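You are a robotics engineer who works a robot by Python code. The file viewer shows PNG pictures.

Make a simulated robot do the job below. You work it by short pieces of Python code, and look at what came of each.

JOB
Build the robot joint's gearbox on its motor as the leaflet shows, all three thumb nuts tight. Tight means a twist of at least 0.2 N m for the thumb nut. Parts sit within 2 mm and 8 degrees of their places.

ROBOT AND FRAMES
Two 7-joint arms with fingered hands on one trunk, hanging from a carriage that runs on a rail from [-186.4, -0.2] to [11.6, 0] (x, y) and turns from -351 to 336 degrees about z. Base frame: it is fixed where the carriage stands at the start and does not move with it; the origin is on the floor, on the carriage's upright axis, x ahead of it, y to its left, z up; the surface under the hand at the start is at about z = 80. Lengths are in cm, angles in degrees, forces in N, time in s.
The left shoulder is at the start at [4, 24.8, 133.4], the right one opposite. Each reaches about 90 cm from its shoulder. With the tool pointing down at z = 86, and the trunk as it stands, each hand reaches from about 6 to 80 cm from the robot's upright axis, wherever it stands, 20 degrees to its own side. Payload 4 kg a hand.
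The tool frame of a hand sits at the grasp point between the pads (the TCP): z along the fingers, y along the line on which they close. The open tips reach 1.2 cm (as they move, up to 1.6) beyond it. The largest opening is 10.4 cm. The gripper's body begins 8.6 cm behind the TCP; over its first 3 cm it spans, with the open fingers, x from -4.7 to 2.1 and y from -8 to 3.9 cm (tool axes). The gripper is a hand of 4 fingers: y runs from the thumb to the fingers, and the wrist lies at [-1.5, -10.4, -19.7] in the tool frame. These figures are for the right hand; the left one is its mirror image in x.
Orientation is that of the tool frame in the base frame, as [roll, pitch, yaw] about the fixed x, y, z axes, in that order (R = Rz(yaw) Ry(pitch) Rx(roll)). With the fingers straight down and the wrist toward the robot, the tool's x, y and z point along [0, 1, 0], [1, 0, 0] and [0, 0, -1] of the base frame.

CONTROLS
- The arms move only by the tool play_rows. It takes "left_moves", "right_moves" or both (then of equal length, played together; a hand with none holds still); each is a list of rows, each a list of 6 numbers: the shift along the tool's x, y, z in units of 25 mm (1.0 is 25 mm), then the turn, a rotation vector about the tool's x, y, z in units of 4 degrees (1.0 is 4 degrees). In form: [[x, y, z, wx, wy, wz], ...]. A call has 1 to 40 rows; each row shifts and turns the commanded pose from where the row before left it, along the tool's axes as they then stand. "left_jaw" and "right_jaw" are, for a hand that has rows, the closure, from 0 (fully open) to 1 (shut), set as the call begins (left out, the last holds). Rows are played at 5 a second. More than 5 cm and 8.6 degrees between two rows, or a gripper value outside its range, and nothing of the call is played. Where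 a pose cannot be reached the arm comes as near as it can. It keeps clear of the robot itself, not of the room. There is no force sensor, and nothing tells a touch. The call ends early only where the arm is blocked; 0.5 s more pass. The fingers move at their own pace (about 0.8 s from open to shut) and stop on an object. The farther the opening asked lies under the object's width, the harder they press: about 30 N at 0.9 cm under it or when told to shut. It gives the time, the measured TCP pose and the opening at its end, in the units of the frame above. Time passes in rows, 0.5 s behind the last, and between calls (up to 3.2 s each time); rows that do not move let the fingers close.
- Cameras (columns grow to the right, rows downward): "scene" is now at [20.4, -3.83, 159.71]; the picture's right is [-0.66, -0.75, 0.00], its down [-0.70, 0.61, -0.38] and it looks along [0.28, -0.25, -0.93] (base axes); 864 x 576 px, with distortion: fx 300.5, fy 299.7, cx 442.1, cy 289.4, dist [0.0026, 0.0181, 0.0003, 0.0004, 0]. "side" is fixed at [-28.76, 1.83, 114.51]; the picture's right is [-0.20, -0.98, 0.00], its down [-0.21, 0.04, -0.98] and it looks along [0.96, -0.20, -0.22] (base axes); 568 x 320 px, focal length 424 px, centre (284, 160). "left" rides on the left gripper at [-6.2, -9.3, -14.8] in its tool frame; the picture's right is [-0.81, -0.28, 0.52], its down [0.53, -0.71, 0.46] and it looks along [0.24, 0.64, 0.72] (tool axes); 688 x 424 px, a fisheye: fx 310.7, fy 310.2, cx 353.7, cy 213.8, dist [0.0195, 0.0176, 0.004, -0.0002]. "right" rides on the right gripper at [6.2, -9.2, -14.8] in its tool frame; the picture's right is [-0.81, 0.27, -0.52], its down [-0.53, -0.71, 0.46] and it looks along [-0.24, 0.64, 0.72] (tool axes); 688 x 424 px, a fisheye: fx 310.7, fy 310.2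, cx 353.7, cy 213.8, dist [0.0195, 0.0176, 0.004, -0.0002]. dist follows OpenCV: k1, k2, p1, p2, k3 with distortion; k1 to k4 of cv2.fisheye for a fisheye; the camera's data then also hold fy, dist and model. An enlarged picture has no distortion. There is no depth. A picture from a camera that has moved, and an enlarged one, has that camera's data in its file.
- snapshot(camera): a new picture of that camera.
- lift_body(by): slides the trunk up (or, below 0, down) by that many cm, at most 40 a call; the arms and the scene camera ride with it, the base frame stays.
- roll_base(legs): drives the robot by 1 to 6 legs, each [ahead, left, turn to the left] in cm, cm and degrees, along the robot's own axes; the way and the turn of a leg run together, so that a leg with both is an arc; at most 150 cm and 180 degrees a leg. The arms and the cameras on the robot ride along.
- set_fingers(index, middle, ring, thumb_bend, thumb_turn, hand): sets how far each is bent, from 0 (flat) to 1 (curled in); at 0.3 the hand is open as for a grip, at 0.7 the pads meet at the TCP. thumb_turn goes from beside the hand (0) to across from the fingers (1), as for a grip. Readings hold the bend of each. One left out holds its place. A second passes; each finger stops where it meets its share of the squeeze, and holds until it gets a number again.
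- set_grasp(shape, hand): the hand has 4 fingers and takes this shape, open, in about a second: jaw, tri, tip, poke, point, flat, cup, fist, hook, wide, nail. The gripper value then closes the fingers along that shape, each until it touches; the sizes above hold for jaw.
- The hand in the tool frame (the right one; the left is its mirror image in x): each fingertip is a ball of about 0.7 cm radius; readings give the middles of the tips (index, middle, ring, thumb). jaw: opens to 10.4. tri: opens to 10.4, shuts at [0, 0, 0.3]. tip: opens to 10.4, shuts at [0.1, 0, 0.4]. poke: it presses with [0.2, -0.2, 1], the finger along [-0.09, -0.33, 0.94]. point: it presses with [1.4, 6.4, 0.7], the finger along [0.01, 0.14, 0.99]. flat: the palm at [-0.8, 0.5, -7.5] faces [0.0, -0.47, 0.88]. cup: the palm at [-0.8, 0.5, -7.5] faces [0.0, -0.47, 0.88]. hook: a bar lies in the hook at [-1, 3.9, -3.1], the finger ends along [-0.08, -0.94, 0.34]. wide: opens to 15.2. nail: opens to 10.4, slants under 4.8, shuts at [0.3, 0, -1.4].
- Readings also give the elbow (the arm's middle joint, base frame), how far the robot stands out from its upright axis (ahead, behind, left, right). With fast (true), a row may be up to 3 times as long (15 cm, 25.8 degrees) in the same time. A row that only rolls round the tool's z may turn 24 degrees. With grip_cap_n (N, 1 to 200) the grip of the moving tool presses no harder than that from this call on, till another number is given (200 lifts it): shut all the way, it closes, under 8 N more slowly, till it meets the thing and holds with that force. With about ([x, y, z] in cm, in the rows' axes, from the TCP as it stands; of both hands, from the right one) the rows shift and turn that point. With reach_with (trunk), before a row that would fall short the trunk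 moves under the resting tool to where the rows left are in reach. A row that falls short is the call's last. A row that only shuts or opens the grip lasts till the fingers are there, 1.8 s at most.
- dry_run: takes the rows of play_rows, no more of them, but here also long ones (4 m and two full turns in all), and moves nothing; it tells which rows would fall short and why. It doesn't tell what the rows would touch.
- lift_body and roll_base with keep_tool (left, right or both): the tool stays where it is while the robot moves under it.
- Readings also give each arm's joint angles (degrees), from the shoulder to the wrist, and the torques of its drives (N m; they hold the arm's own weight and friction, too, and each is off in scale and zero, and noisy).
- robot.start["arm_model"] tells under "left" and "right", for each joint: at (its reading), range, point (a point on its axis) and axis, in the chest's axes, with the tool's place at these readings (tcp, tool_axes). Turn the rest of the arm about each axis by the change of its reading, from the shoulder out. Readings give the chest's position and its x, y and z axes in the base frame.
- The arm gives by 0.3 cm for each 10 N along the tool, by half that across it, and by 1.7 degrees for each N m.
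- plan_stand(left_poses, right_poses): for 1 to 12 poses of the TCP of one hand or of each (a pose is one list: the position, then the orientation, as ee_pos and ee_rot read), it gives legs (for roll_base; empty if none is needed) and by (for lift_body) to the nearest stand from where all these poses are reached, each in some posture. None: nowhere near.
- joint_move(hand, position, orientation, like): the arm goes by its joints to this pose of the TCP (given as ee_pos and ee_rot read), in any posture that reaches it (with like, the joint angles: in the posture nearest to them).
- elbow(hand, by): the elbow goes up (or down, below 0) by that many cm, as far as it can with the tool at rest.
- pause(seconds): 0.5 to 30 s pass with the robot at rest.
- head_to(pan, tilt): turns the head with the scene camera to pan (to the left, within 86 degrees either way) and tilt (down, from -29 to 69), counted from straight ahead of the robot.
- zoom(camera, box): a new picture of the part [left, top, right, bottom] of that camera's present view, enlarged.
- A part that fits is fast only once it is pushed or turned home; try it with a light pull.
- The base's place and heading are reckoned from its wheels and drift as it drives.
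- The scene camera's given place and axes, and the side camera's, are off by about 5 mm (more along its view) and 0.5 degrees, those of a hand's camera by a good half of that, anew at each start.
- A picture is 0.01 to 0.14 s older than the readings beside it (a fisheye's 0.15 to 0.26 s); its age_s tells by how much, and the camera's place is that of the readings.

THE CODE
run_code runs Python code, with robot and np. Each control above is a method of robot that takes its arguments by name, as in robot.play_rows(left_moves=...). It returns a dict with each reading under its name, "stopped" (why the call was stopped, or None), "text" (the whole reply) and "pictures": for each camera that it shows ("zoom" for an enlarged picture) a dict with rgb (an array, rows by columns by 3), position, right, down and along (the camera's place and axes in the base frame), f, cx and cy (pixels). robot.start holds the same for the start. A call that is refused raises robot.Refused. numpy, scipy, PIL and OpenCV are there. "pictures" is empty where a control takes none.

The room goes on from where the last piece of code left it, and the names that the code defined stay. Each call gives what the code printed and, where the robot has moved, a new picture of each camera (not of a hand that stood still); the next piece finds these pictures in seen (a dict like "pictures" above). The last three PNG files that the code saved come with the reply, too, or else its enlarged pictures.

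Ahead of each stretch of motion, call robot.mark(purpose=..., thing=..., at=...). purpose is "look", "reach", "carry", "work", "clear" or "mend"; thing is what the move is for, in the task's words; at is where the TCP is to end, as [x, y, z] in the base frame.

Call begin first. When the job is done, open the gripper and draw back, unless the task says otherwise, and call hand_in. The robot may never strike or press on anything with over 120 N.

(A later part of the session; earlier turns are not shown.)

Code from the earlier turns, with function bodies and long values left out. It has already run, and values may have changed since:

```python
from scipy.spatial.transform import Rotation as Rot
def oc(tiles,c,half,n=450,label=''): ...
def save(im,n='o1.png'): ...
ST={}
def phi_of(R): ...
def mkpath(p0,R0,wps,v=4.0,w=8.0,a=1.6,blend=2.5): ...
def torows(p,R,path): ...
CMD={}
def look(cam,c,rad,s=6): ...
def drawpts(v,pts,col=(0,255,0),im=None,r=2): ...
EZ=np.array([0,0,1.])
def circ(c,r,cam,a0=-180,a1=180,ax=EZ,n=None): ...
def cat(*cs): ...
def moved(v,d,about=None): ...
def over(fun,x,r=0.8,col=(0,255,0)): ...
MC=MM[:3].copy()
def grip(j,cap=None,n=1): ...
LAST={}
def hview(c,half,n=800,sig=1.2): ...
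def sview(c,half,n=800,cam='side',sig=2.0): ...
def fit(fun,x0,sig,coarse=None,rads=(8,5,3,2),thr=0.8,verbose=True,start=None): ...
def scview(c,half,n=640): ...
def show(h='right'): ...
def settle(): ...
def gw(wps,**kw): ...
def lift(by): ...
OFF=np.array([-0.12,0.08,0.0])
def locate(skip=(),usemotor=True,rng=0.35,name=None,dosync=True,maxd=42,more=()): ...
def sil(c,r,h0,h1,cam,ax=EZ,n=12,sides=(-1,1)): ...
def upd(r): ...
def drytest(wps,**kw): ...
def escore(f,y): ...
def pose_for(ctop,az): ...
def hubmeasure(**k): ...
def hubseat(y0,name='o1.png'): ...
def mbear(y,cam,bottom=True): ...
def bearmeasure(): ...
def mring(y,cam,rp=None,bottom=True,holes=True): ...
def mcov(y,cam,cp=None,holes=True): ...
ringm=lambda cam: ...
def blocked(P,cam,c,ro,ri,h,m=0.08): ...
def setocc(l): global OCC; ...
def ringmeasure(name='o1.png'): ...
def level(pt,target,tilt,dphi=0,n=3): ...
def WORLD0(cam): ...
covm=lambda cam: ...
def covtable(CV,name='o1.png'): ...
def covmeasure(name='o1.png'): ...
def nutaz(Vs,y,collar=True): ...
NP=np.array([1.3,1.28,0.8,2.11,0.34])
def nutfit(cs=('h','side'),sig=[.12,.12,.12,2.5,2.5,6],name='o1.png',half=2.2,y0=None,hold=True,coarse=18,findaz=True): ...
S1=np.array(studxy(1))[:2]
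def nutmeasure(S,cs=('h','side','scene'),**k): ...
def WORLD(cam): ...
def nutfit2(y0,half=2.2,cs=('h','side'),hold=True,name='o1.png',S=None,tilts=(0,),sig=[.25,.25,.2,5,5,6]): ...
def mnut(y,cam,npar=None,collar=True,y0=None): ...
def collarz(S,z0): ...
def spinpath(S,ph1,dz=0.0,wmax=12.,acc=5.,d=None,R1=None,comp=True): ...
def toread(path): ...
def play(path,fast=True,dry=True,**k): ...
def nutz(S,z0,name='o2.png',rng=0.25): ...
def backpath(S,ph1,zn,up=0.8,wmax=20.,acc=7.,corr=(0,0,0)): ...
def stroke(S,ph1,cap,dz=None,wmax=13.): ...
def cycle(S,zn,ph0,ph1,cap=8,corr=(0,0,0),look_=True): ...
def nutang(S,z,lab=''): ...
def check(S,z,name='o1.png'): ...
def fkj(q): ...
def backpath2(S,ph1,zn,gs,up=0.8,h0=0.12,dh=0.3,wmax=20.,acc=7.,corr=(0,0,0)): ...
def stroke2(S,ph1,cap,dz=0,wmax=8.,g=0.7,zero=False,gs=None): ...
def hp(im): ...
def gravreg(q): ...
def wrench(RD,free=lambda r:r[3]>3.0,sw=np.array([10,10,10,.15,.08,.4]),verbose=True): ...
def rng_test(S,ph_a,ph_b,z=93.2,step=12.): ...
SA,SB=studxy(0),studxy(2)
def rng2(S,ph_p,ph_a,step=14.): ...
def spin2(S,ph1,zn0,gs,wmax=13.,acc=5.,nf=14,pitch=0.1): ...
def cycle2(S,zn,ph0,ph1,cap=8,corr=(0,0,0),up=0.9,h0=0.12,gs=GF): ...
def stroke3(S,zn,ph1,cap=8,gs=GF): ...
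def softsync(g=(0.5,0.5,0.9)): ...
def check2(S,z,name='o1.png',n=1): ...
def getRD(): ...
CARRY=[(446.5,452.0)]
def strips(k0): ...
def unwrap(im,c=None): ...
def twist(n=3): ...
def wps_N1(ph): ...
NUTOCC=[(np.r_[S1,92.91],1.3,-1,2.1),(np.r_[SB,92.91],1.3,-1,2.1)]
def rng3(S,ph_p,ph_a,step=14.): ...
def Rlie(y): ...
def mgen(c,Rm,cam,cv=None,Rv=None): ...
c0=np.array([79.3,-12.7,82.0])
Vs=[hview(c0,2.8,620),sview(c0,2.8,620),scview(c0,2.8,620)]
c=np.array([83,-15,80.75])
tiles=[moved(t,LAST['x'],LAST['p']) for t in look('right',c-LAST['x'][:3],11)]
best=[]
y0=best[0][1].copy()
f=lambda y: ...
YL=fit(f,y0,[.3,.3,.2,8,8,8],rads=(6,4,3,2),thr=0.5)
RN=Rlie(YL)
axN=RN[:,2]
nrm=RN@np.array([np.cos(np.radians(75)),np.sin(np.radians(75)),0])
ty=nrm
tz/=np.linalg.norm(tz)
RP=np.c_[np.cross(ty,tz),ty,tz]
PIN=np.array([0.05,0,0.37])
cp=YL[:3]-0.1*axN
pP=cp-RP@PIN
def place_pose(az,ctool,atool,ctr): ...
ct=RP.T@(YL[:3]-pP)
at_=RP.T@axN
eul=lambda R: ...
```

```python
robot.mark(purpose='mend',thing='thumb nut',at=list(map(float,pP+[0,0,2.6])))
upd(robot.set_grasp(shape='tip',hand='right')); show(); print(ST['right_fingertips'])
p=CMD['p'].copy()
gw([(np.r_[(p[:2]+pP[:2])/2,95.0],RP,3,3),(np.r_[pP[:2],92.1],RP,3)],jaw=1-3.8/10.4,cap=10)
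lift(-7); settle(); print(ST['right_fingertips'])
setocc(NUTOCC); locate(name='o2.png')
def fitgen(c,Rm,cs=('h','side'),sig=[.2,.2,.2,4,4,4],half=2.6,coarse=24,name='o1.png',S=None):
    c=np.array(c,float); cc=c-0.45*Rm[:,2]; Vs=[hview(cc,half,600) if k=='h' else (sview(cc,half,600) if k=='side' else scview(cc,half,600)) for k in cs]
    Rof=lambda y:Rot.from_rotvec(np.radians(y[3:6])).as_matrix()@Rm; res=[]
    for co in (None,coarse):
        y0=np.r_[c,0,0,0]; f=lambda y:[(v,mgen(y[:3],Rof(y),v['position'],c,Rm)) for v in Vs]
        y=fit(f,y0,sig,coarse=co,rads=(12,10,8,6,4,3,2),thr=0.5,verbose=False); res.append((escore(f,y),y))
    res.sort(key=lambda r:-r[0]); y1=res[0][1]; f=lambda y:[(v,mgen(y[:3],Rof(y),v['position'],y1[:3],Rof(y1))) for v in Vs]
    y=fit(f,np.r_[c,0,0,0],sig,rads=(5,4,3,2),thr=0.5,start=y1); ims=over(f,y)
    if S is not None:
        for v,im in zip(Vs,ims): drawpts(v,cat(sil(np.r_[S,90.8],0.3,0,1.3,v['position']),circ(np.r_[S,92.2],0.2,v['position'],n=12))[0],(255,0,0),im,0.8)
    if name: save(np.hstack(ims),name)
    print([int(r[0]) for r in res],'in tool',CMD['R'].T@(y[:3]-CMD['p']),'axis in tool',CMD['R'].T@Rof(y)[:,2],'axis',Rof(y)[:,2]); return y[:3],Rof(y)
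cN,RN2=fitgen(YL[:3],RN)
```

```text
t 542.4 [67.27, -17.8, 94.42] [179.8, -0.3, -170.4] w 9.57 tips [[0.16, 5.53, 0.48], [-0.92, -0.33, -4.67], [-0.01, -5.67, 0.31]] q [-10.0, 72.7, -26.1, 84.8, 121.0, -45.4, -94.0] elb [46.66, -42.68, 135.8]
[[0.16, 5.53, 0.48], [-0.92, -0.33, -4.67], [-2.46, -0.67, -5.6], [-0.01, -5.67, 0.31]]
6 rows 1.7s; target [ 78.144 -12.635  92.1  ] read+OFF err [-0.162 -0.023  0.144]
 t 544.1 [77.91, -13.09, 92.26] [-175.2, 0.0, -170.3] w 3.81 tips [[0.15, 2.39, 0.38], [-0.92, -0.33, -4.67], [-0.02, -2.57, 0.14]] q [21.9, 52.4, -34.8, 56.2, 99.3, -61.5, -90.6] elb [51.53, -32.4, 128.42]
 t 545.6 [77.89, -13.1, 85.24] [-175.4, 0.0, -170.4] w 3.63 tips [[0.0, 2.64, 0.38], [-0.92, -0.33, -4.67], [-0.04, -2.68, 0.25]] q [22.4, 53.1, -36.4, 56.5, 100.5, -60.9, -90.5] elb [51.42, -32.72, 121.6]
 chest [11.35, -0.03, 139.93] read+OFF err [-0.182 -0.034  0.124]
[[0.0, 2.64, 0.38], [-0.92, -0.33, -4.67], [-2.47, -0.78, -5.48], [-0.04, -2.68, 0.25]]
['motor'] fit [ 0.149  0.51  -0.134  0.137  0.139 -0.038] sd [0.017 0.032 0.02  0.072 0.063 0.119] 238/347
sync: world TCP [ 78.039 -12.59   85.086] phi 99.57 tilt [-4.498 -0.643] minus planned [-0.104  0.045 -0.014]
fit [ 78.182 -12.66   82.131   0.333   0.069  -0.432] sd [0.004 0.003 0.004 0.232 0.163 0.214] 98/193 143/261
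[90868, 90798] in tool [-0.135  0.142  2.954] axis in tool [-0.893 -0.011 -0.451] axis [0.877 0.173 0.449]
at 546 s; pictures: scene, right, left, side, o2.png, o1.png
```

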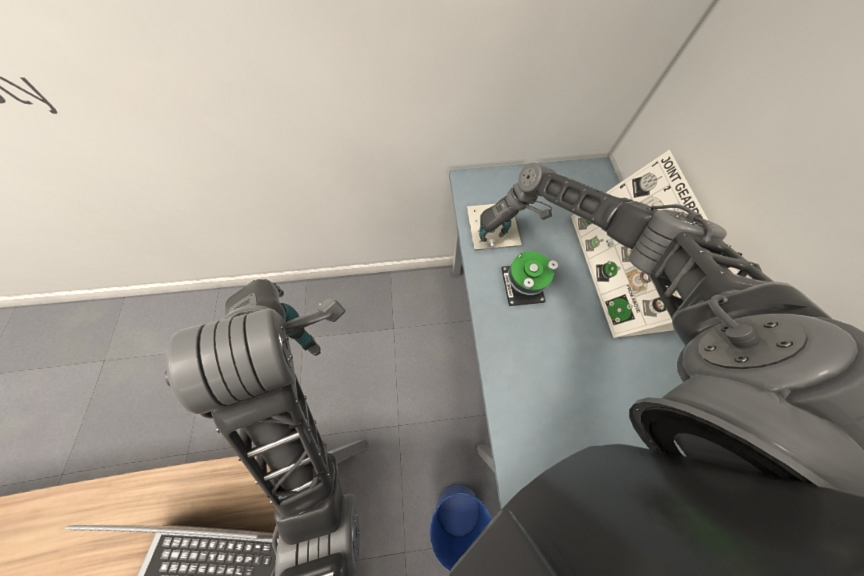

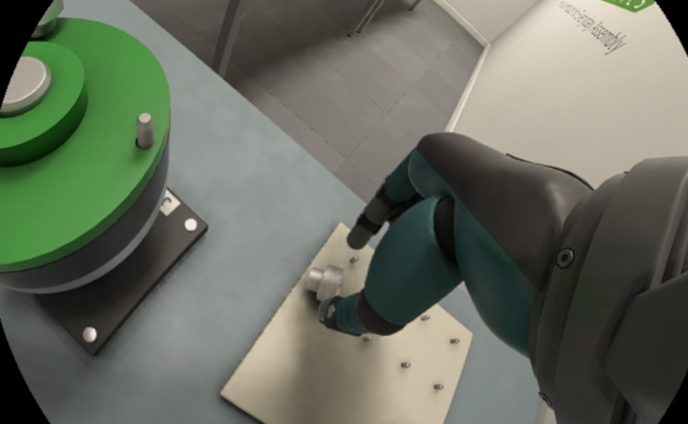

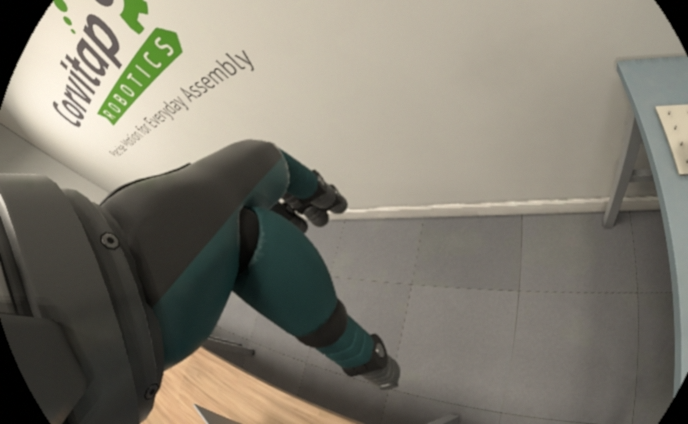

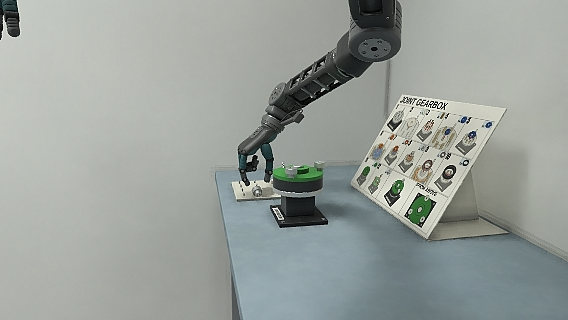

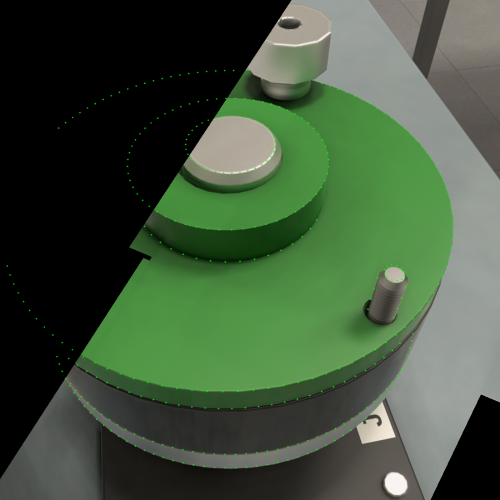

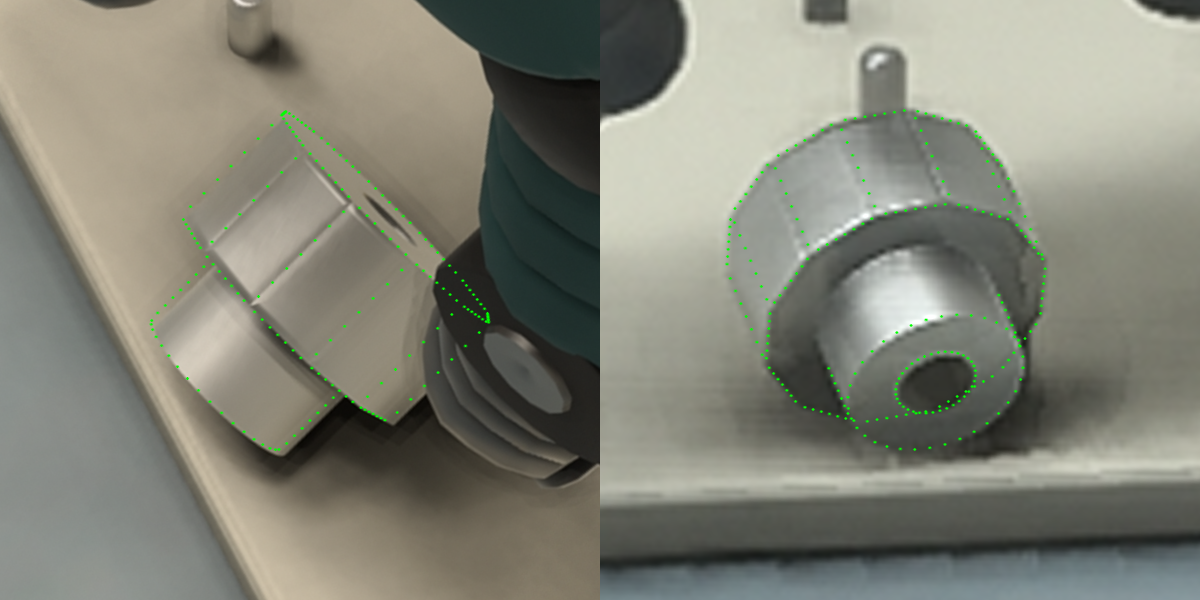

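```python
PIN=np.array([0.03,0,0.32]); cp=cN-0.06*RN2[:,2]; pP=cp-RP@PIN
robot.mark(purpose='mend',thing='thumb nut',at=list(map(float,pP)))
gw([(pP+[0,0,0.04],RP,0.8)]); settle(); locate()
cN,RN2=fitgen(cN,RN2,sig=[.05,.05,.05,1,1,1],half=3.4,name=None); T_=np.array(ST['right_fingertips'])[[0,3]]; TW=CMD['p']+T_@CMD['R'].T; print('tips in nut frame',(TW-cN)@RN2@Rot.from_euler('z',75,degrees=True).as_matrix())
Vs=[hview(cN,3.6,700),sview(cN,3.6,700)]; ims=[]
for v in Vs:
    im=v['rgb'].copy()
    for t in TW: 
        u=(v['position']-t)/np.linalg.norm(v['position']-t); drawpts(v,circ(t,0.68,v['position']+[0,0,1],ax=u,n=40)[0],(255,0,0),im,1.0)
    drawpts(v,TW[0]+(TW[1]-TW[0])*np.linspace(0,1,40)[:,None],(0,255,0),im,1.0); ims.append(im)
save(np.hstack(ims),'o1.png')
```

```text
4 rows 1.3s; target [ 78.154 -12.64   82.463] read+OFF err [0.067 0.051 0.133]
 t 547.4 [78.15, -13.02, 82.61] [-175.2, 0.5, -170.4] w 3.63 tips [[0.0, 2.64, 0.38], [-0.92, -0.33, -4.67], [-0.04, -2.68, 0.25]] q [23.9, 49.0, -36.5, 49.7, 99.7, -60.4, -95.0] elb [51.55, -30.64, 120.21]
['motor'] fit [ 0.02   0.437 -0.136  0.169  0.16  -0.07 ] sd [0.019 0.034 0.021 0.091 0.067 0.116] 169/348
sync: world TCP [ 78.17  -12.603  82.464] phi 99.50 tilt [-4.482 -1.127] minus planned [0.016 0.036 0.001]
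fit [ 78.196 -12.664  82.126  -0.785  -0.46   -0.151] sd [0.004 0.004 0.005 0.32  0.163 0.238] 135/193 152/261
[102466, 102459] in tool [-0.013 -0.036  0.342] axis in tool [-0.894 -0.006 -0.448] axis [0.874 0.177 0.453]
tips in nut frame [[ 2.676  0.009 -0.045]
 [-2.644  0.033  0.082]]
at 548 s; pictures: scene, right, side, o1.png
```

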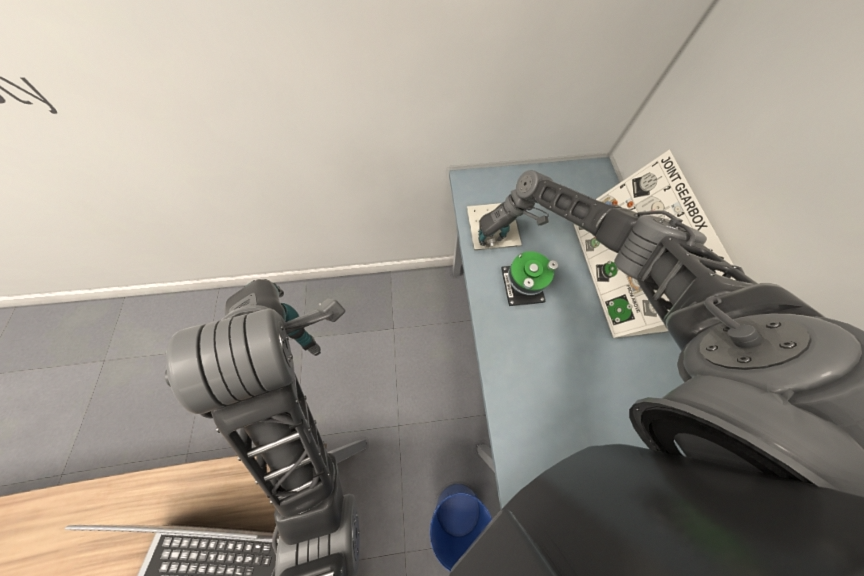

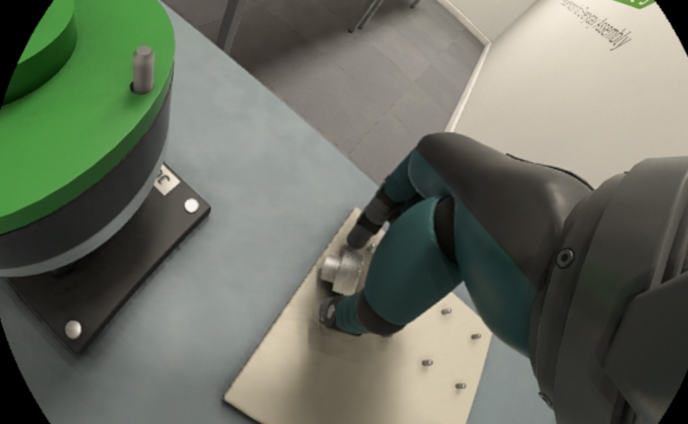

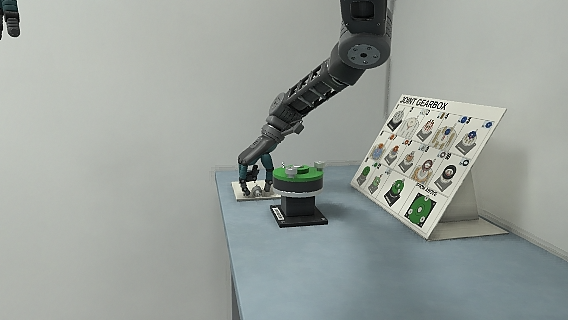

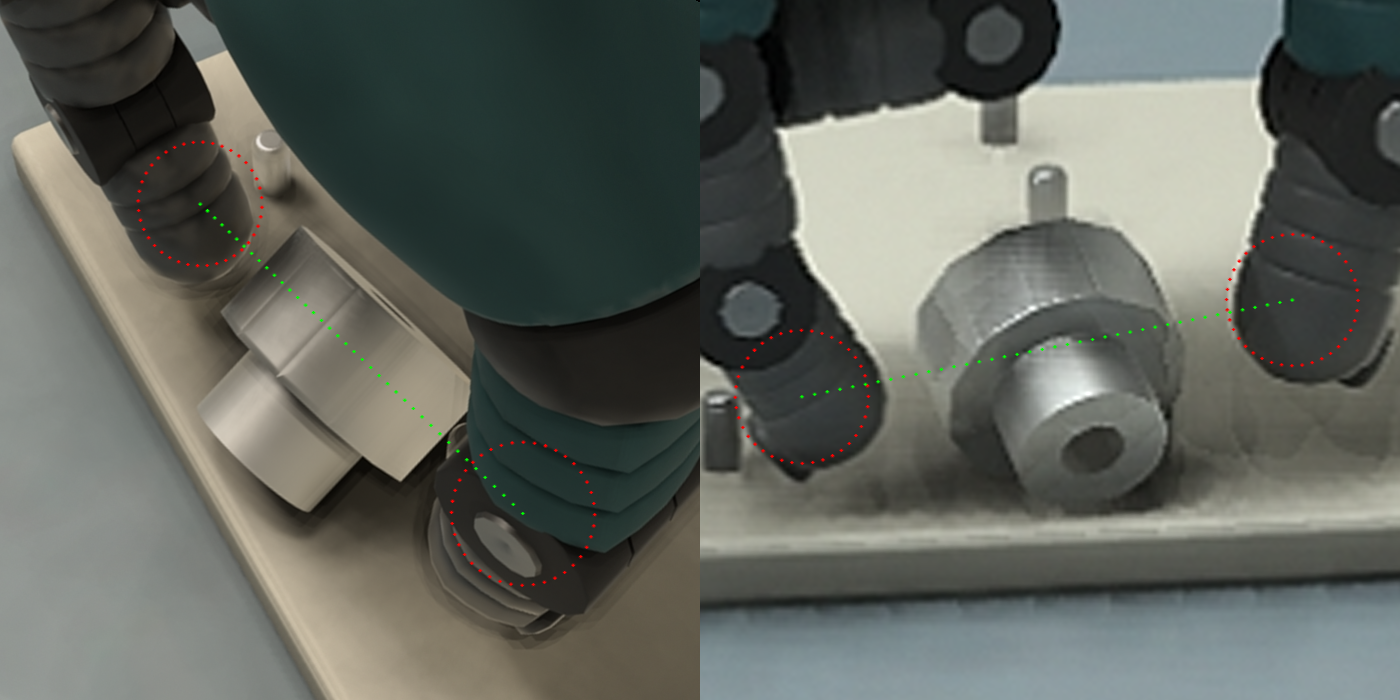

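```python
grip(1-1.6/10.4,9,n=2); print(ST['right_fingertips'])
locate(); cN,RN2=fitgen(cN,RN2,sig=[.15,.15,.15,4,4,4],name='o2.png'); H0=(CMD['R'].T@(cN-CMD['p']),CMD['R'].T@RN2)
```

```text
t 549.5 [78.15, -13.05, 82.59] [-175.2, 0.3, -170.3] w 1.97 tips [[0.09, 1.53, 0.42], [-0.86, -0.31, -5.51], [0.03, -1.88, 0.25]] q [23.9, 49.0, -36.5, 49.6, 99.7, -60.4, -95.0] elb [51.55, -30.64, 120.21]
[[0.09, 1.53, 0.42], [-0.86, -0.31, -5.51], [-2.48, -0.72, -6.29], [0.03, -1.88, 0.25]]
['motor'] fit [-0.017  0.454 -0.171  0.135  0.053 -0.056] sd [0.02  0.036 0.02  0.088 0.063 0.129] 165/348
sync: world TCP [ 78.133 -12.596  82.419] phi 99.62 tilt [-4.547 -1.046] minus planned [-0.038  0.007 -0.045]
fit [ 78.105 -12.871  82.215  -2.905   1.209  -0.871] sd [0.005 0.004 0.004 0.324 0.233 0.278] 72/144 126/261
[93426, 91314] in tool [ 0.074 -0.249  0.225] axis in tool [-0.906  0.001 -0.423] axis [0.886 0.186 0.425]
at 549 s; pictures: scene, right, side, o2.png
```

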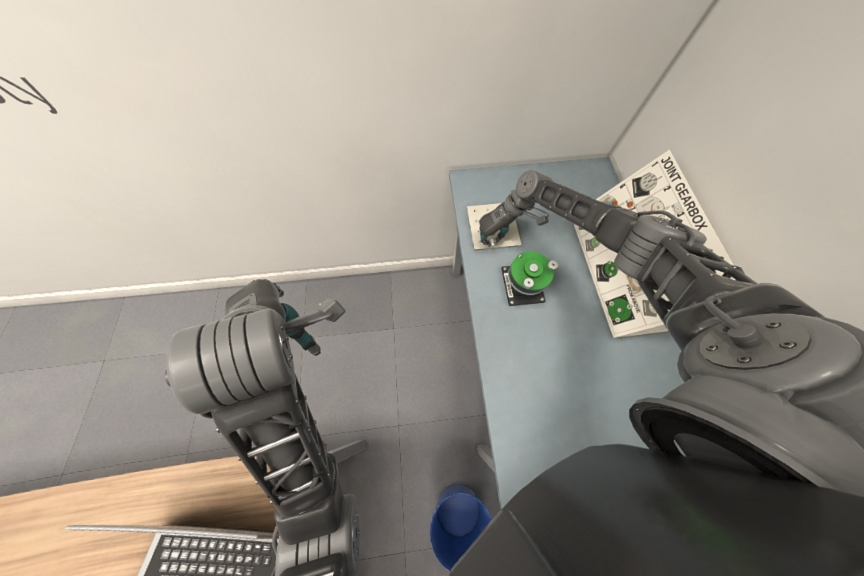

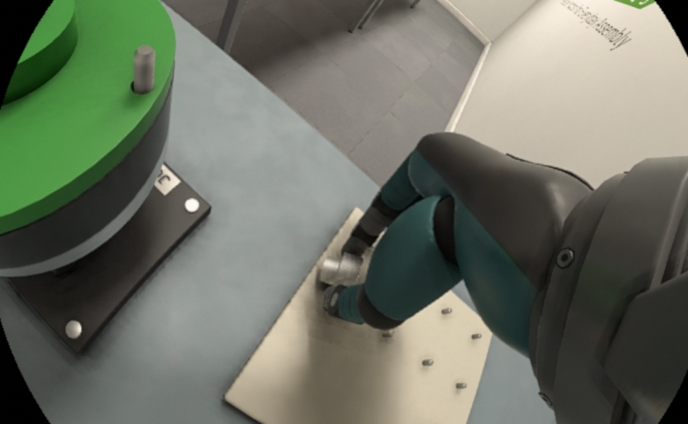

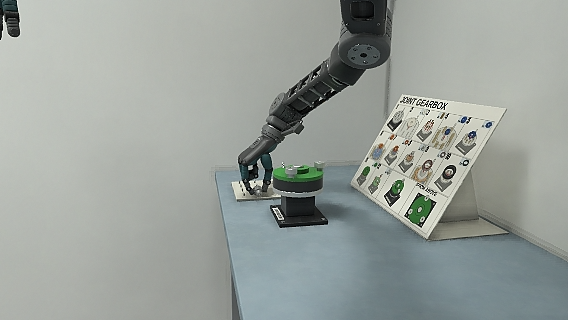

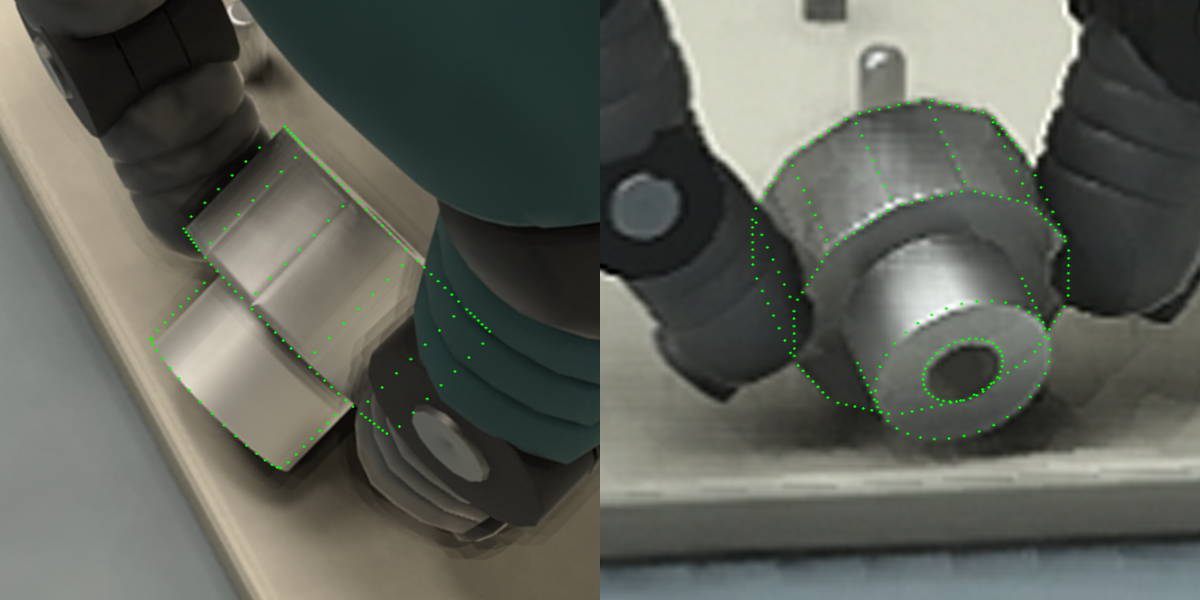

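```python
def heldgen(H): return CMD['p']+CMD['R']@H[0],CMD['R']@H[1]
def remeasure(H,**k):
    locate(); c,Rm=fitgen(*heldgen(H),**k); T_=np.array(ST['right_fingertips'])[[0,3]]; TW=CMD['p']+T_@CMD['R'].T; print('tips in nut frame',((TW-c)@Rm@Rot.from_euler('z',75,degrees=True).as_matrix()).round(2).tolist()); return (CMD['R'].T@(c-CMD['p']),CMD['R'].T@Rm)
gw([(CMD['p']+[-0.1,0.1,1.2],None,0.6)]); H1=remeasure(H0,sig=[.15,.15,.15,5,5,5],name='o1.png'); upd(robot.pause(seconds=1.5)); show(); H2=remeasure(H1,sig=[.15,.15,.15,5,5,5],name='o2.png')
```

```text
3 rows 1.0s; target [ 78.033 -12.496  83.619] read+OFF err [-0.061 -0.032  0.106]
 t 550.5 [77.9, -12.96, 83.74] [-175.2, 0.4, -170.3] w 2.0 tips [[0.09, 1.53, 0.42], [-0.79, -0.33, -5.89], [0.03, -1.88, 0.25]] q [22.6, 51.1, -36.1, 53.7, 99.7, -60.3, -92.4] elb [51.3, -31.65, 120.83]
['motor'] fit [ 0.09   0.409 -0.232  0.149  0.086  0.03 ] sd [0.018 0.031 0.019 0.081 0.063 0.111] 192/347
sync: world TCP [ 77.99  -12.551  83.508] phi 99.70 tilt [-4.515 -1.118] minus planned [-0.043 -0.055 -0.111]
fit [ 77.884 -12.766  83.483   7.553   1.883   3.184] sd [0.006 0.004 0.005 0.317 0.309 0.291] 85/165 97/261
[87096, 86949] in tool [ 0.141 -0.192  0.04 ] axis in tool [-0.909 -0.006 -0.417] axis [0.889 0.18  0.422]
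tips in nut frame [[1.68, -0.51, -0.12], [-1.7, -0.09, 0.02]]
 t 552.0 [77.91, -12.97, 83.74] [-175.1, 0.3, -170.4] w 2.0 tips [[0.09, 1.53, 0.42], [-0.79, -0.33, -5.89], [0.03, -1.88, 0.25]] q [22.7, 51.1, -36.1, 53.7, 99.7, -60.3, -92.4] elb [51.41, -31.67, 120.64]
['motor'] fit [ 0.093  0.46  -0.078  0.196  0.124 -0.039] sd [0.018 0.033 0.02  0.081 0.062 0.12 ] 203/347
sync: world TCP [ 78.003 -12.51   83.662] phi 99.54 tilt [-4.587 -0.985] minus planned [0.013 0.04  0.154]
fit [ 77.986 -12.781  83.463  -1.931  -1.828  -0.601] sd [0.005 0.004 0.004 0.345 0.253 0.278] 92/165 75/261
[93411, 92648] in tool [ 0.063 -0.247  0.22 ] axis in tool [-0.898 -0.001 -0.44 ] axis [0.878 0.184 0.442]
tips in nut frame [[1.77, -0.25, -0.11], [-1.63, 0.03, 0.02]]
at 552 s; pictures: scene, right, side, o1.png, o2.png
```

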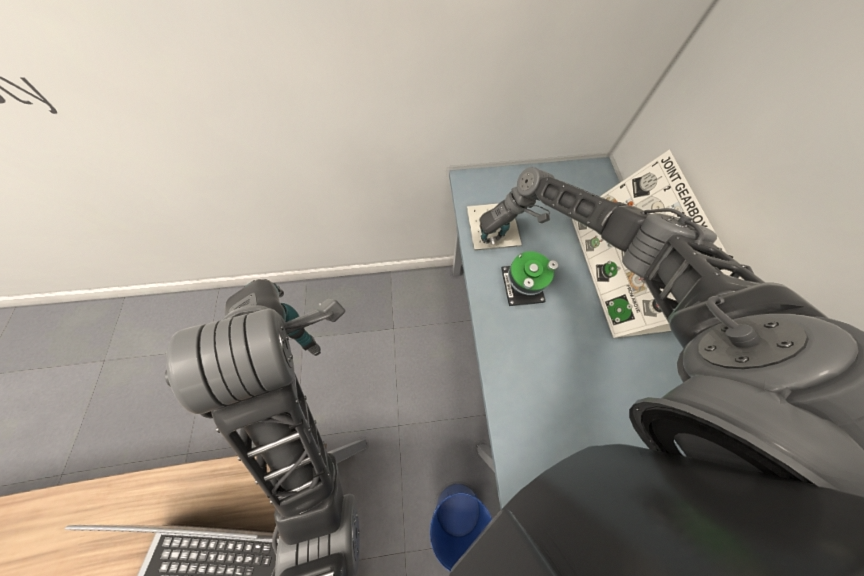

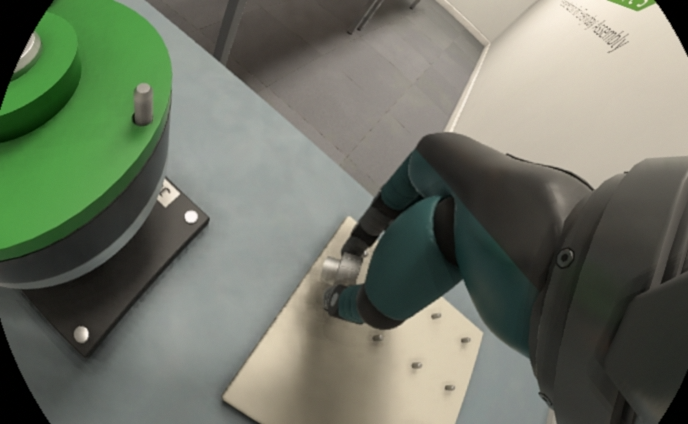

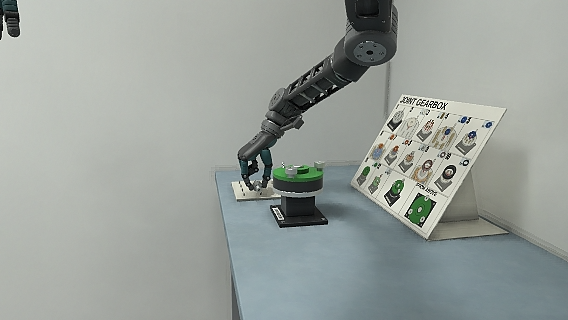

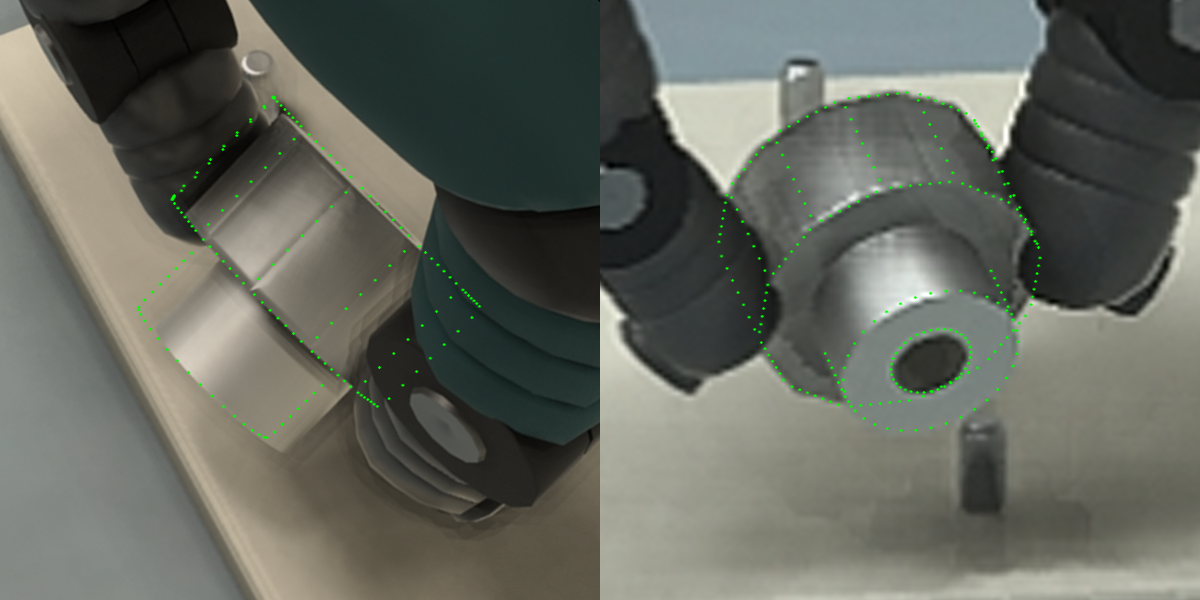

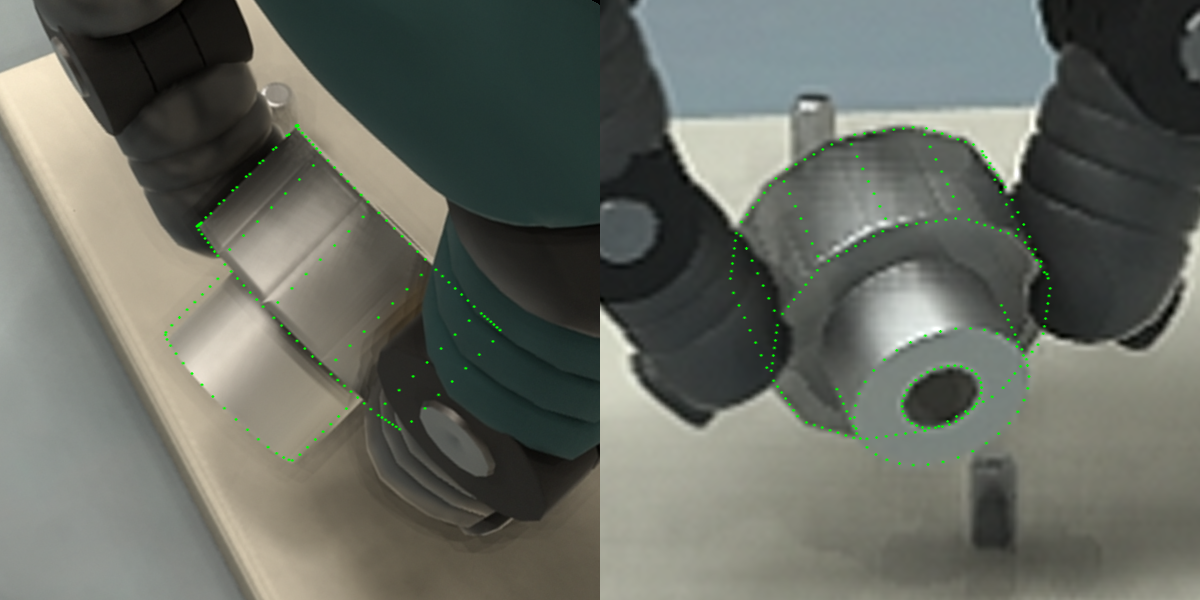

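```python
def envelope():
    g=lambda a,b,n:np.linspace(a,b,n); box=lambda X,Y,Z:np.array([(x,y,z) for x in X for y in Y for z in Z])
    cam=np.array([6.2,-9.2,-14.8])-0.8*np.array([-0.24,0.64,0.72]); dirs=np.random.RandomState(0).randn(80,3); dirs/=np.linalg.norm(dirs,axis=1)[:,None]
    return {'tips':box([-0.8,0.9],g(-2.6,2.5,6),g(-2,1.1,4)),'fing':box([-0.9,1.4],g(-4.5,4.5,8),g(-5,-2,3)),'hand':box([-4.7,2.4],g(-7,5,9),g(-13,-5,6)),'cam':cam+2.5*dirs}
ENV=envelope()
def clear(path):
    out={}
    for k,P in ENV.items():
        m=99
        for p,R in path:
            W=p+P@R.T; d=np.linalg.norm(W[:,:2]-MC[:2],axis=1); top=np.where(d<6.4,90.9,80.8); top=np.where(d<2.7,92.4,top)
            for S,h,r in ((S1,92.95,1.6),(SB,92.95,1.6),(SA,92.2,0.5)): top=np.where(np.linalg.norm(W[:,:2]-S,axis=1)<r,np.maximum(top,h),top)
            m=min(m,(W[:,2]-top).min())
        out[k]=round(float(m),2)
    return out
HN=H2; p=CMD['p'].copy()
for az in (12,0,24):
    pS,RS=place_pose(az,HN[0],HN[1][:,2],np.r_[SA,92.2+0.45+1.495])
    Rmid=CMD['R']@Rot.from_rotvec(0.25*Rot.from_matrix(CMD['R'].T@RS).as_rotvec()).as_matrix()
    wps=[(np.r_[p[:2]+[-0.8,-0.4],95.2],Rmid,2.6,3),(pS+[0,0,0.9],RS,2.5,0.6),(pS,RS,0.5)]
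    path=mkpath(p,CMD['R'],wps); print(az,len(path),clear(path),'seated',clear([(pS-[0,0,1.35],RS)]),robot.dry_run(right_moves=torows(p,CMD['R'],path+[(pS-[0,0,1.4],RS)]))['text'].split('right fingertips')[0][:200])
```

```text
12 17 {'tips': 1.97, 'fing': 1.52, 'hand': 1.4, 'cam': 9.01} seated {'tips': 0.62, 'fing': 0.17, 'hand': 0.05, 'cam': 10.71} every row is in reach

0 17 {'tips': 1.97, 'fing': 1.52, 'hand': 1.94, 'cam': 10.1} seated {'tips': 0.62, 'fing': 0.17, 'hand': 0.59, 'cam': 10.71} every row is in reach

24 17 {'tips': 2.1, 'fing': 1.52, 'hand': 1.4, 'cam': 9.03} seated {'tips': 0.75, 'fing': 0.17, 'hand': 0.05, 'cam': 10.71} every row is in reach
at 552 s; pictures: scene, side
```

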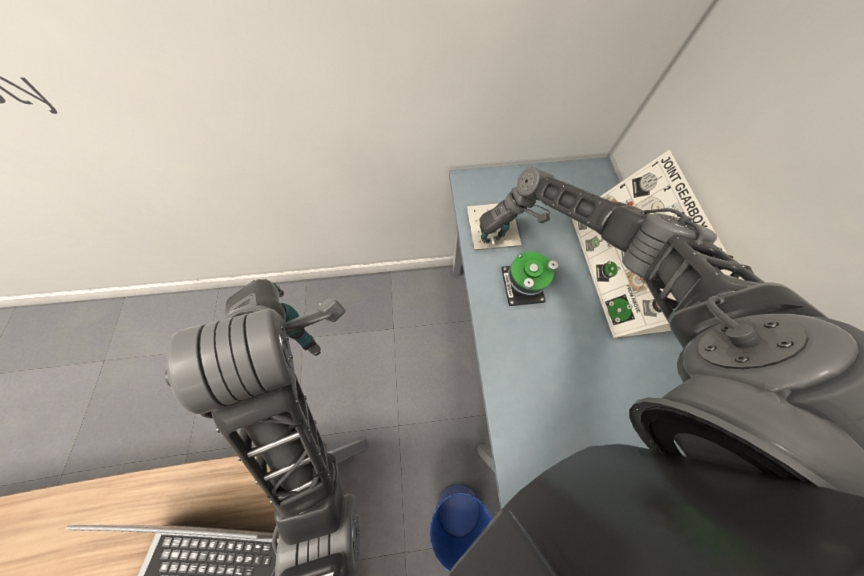

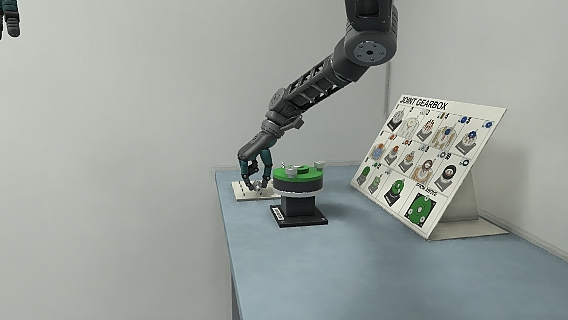

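```python
pS,RS=place_pose(8,HN[0],HN[1][:,2],np.r_[SA,92.2+0.55+1.495])
Rmid=CMD['R']@Rot.from_rotvec(0.25*Rot.from_matrix(CMD['R'].T@RS).as_rotvec()).as_matrix()
wps=[(np.r_[p[:2]+[-0.8,-0.4],95.2],Rmid,2.6,3),(pS+[0,0,0.9],RS,2.5,0.6),(pS,RS,0.5)]
robot.mark(purpose='carry',thing='thumb nut',at=list(map(float,pS)))
gw(wps); settle(); CARRY.append((549.6,ST['clock']))
setocc(NUTOCC+[(heldgen(HN)[0]+[0,0,0.6],1.3,-1,2.1)]); locate(name='o2.png',rng=0.6)
cN,RN2=fitgen(*heldgen(HN),sig=[.3,.3,.3,5,5,5],S=SA); b=cN-1.495*RN2[:,2]; print('collar',b,'offset',b[:2]-SA)
```

```text
17 rows 4.6s; target [ 67.204 -17.332  94.398] read+OFF err [-0.018  0.101  0.411]
 t 556.6 [67.24, -17.64, 94.61] [-179.4, 63.9, -171.7] w 2.0 tips [[0.09, 1.53, 0.42], [-0.79, -0.33, -5.89], [0.1, -1.91, 0.29]] q [-42.2, 14.2, 28.9, 110.2, 101.5, -33.5, -155.7] elb [18.6, -36.39, 115.17]
['motor'] fit [-0.014  0.375  0.085  0.    -0.057  0.007] sd [0.009 0.011 0.007 0.049 0.049 0.13 ] 247/309
sync: world TCP [ 67.216 -17.235  94.715] phi 97.77 tilt [  8.404 -63.403] minus planned [0.012 0.097 0.317]
fit [ 67.505 -17.445  94.5     0.568   1.03    0.063] sd [0.01  0.006 0.006 0.235 0.305 0.408] 106/165 49/207
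[56846, 56576] in tool [ 0.081 -0.246  0.327] axis in tool [-0.905 -0.013 -0.425] axis [ 0.017 -0.006  1.   ]
collar [ 67.48  -17.435  93.005] offset [0.073 0.118]
at 557 s; pictures: scene, right, side, o2.png, o1.png
```

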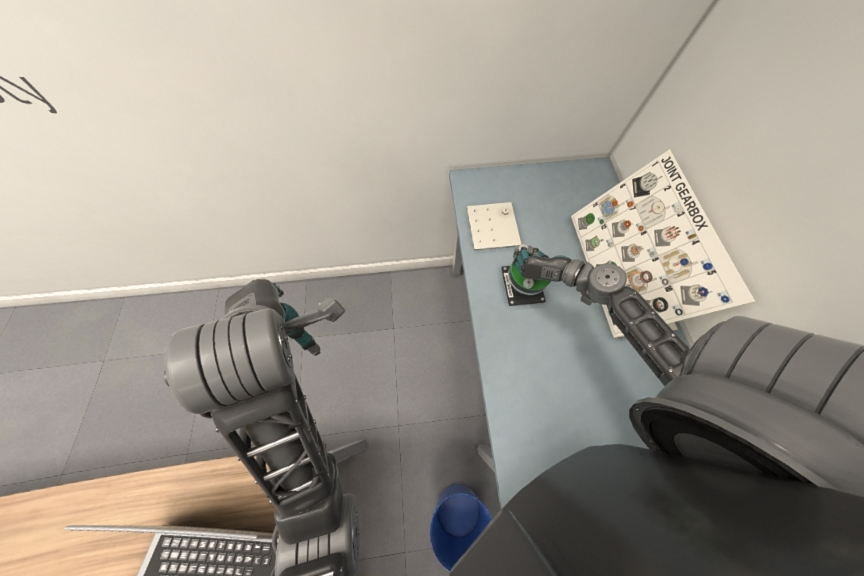

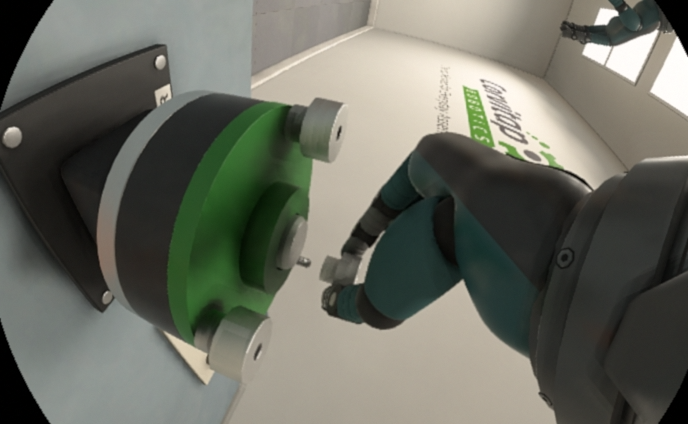

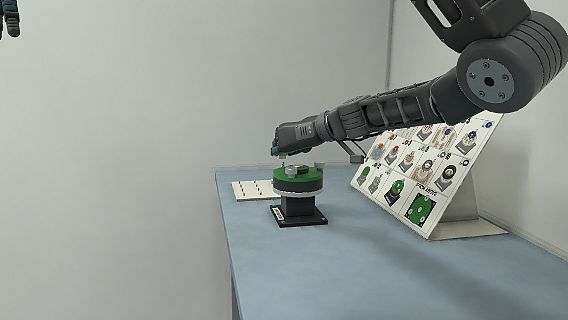

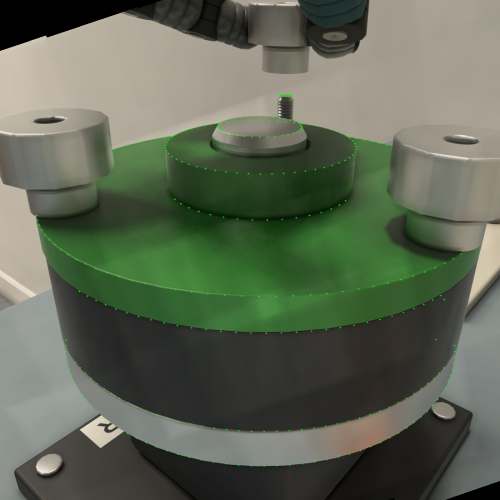

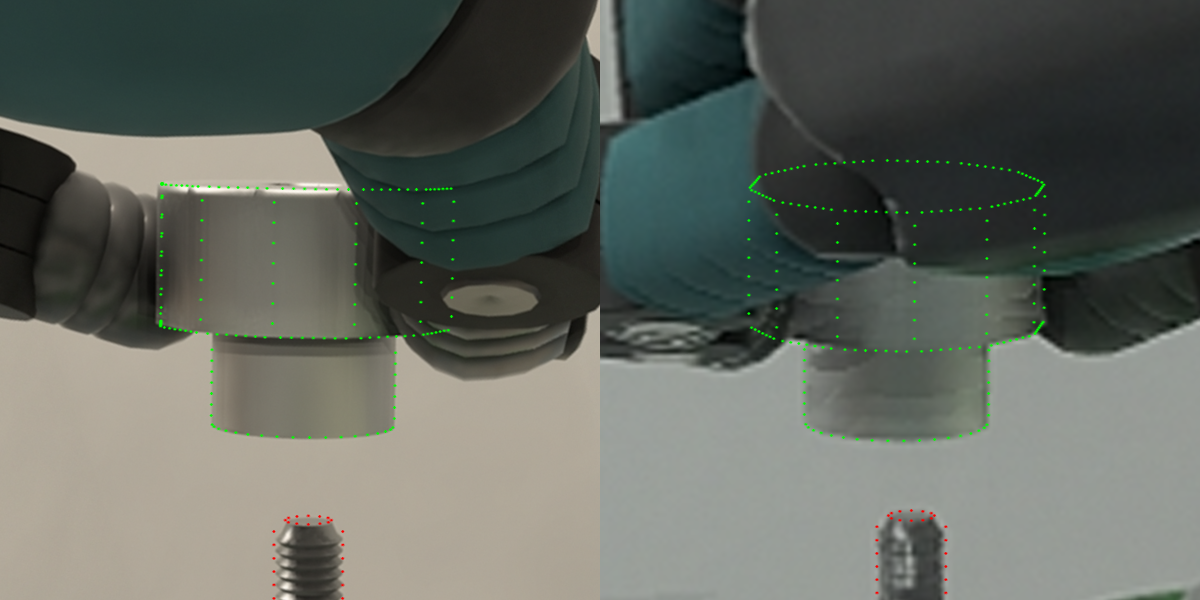

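```python
HN=(CMD['R'].T@(cN-CMD['p']),CMD['R'].T@RN2); a=RN2[:,2]; tilt=np.degrees([-a[1],a[0]])
level(b,b+[0.9*(SA[0]-b[0]),0.9*(SA[1]-b[1]),92.4-b[2]],tilt,0,3); show()
locate(rng=0.5); cN,RN2=fitgen(*heldgen(HN),sig=[.2,.2,.2,4,4,4],S=SA); b=cN-1.495*RN2[:,2]; print('collar',b,'offset',b[:2]-SA)
```

```text
t 558.6 [67.11, -17.75, 93.96] [-178.3, 64.8, -170.8] w 2.0 tips [[0.09, 1.53, 0.42], [-0.79, -0.33, -5.89], [-0.04, -1.91, 0.31]] q [-41.5, 12.6, 29.2, 109.0, 102.6, -34.4, -159.3] elb [18.2, -35.79, 114.47]
['motor'] fit [-0.036  0.436  0.164  0.199 -0.158 -0.001] sd [0.009 0.011 0.007 0.048 0.049 0.143] 242/309
sync: world TCP [ 67.074 -17.314  94.124] phi 97.66 tilt [  8.178 -64.478] minus planned [-0.047  0.017  0.02 ]
fit [ 67.382 -17.515  93.938  -1.431   0.056   0.598] sd [0.009 0.006 0.006 0.26  0.273 0.413] 107/165 44/207
[58736, 58638] in tool [ 0.053 -0.238  0.332] axis in tool [-0.907  0.012 -0.421] axis [-0.001  0.021  1.   ]
collar [ 67.384 -17.546  92.443] offset [-0.023  0.007]
at 559 s; pictures: scene, right, side, o1.png
```

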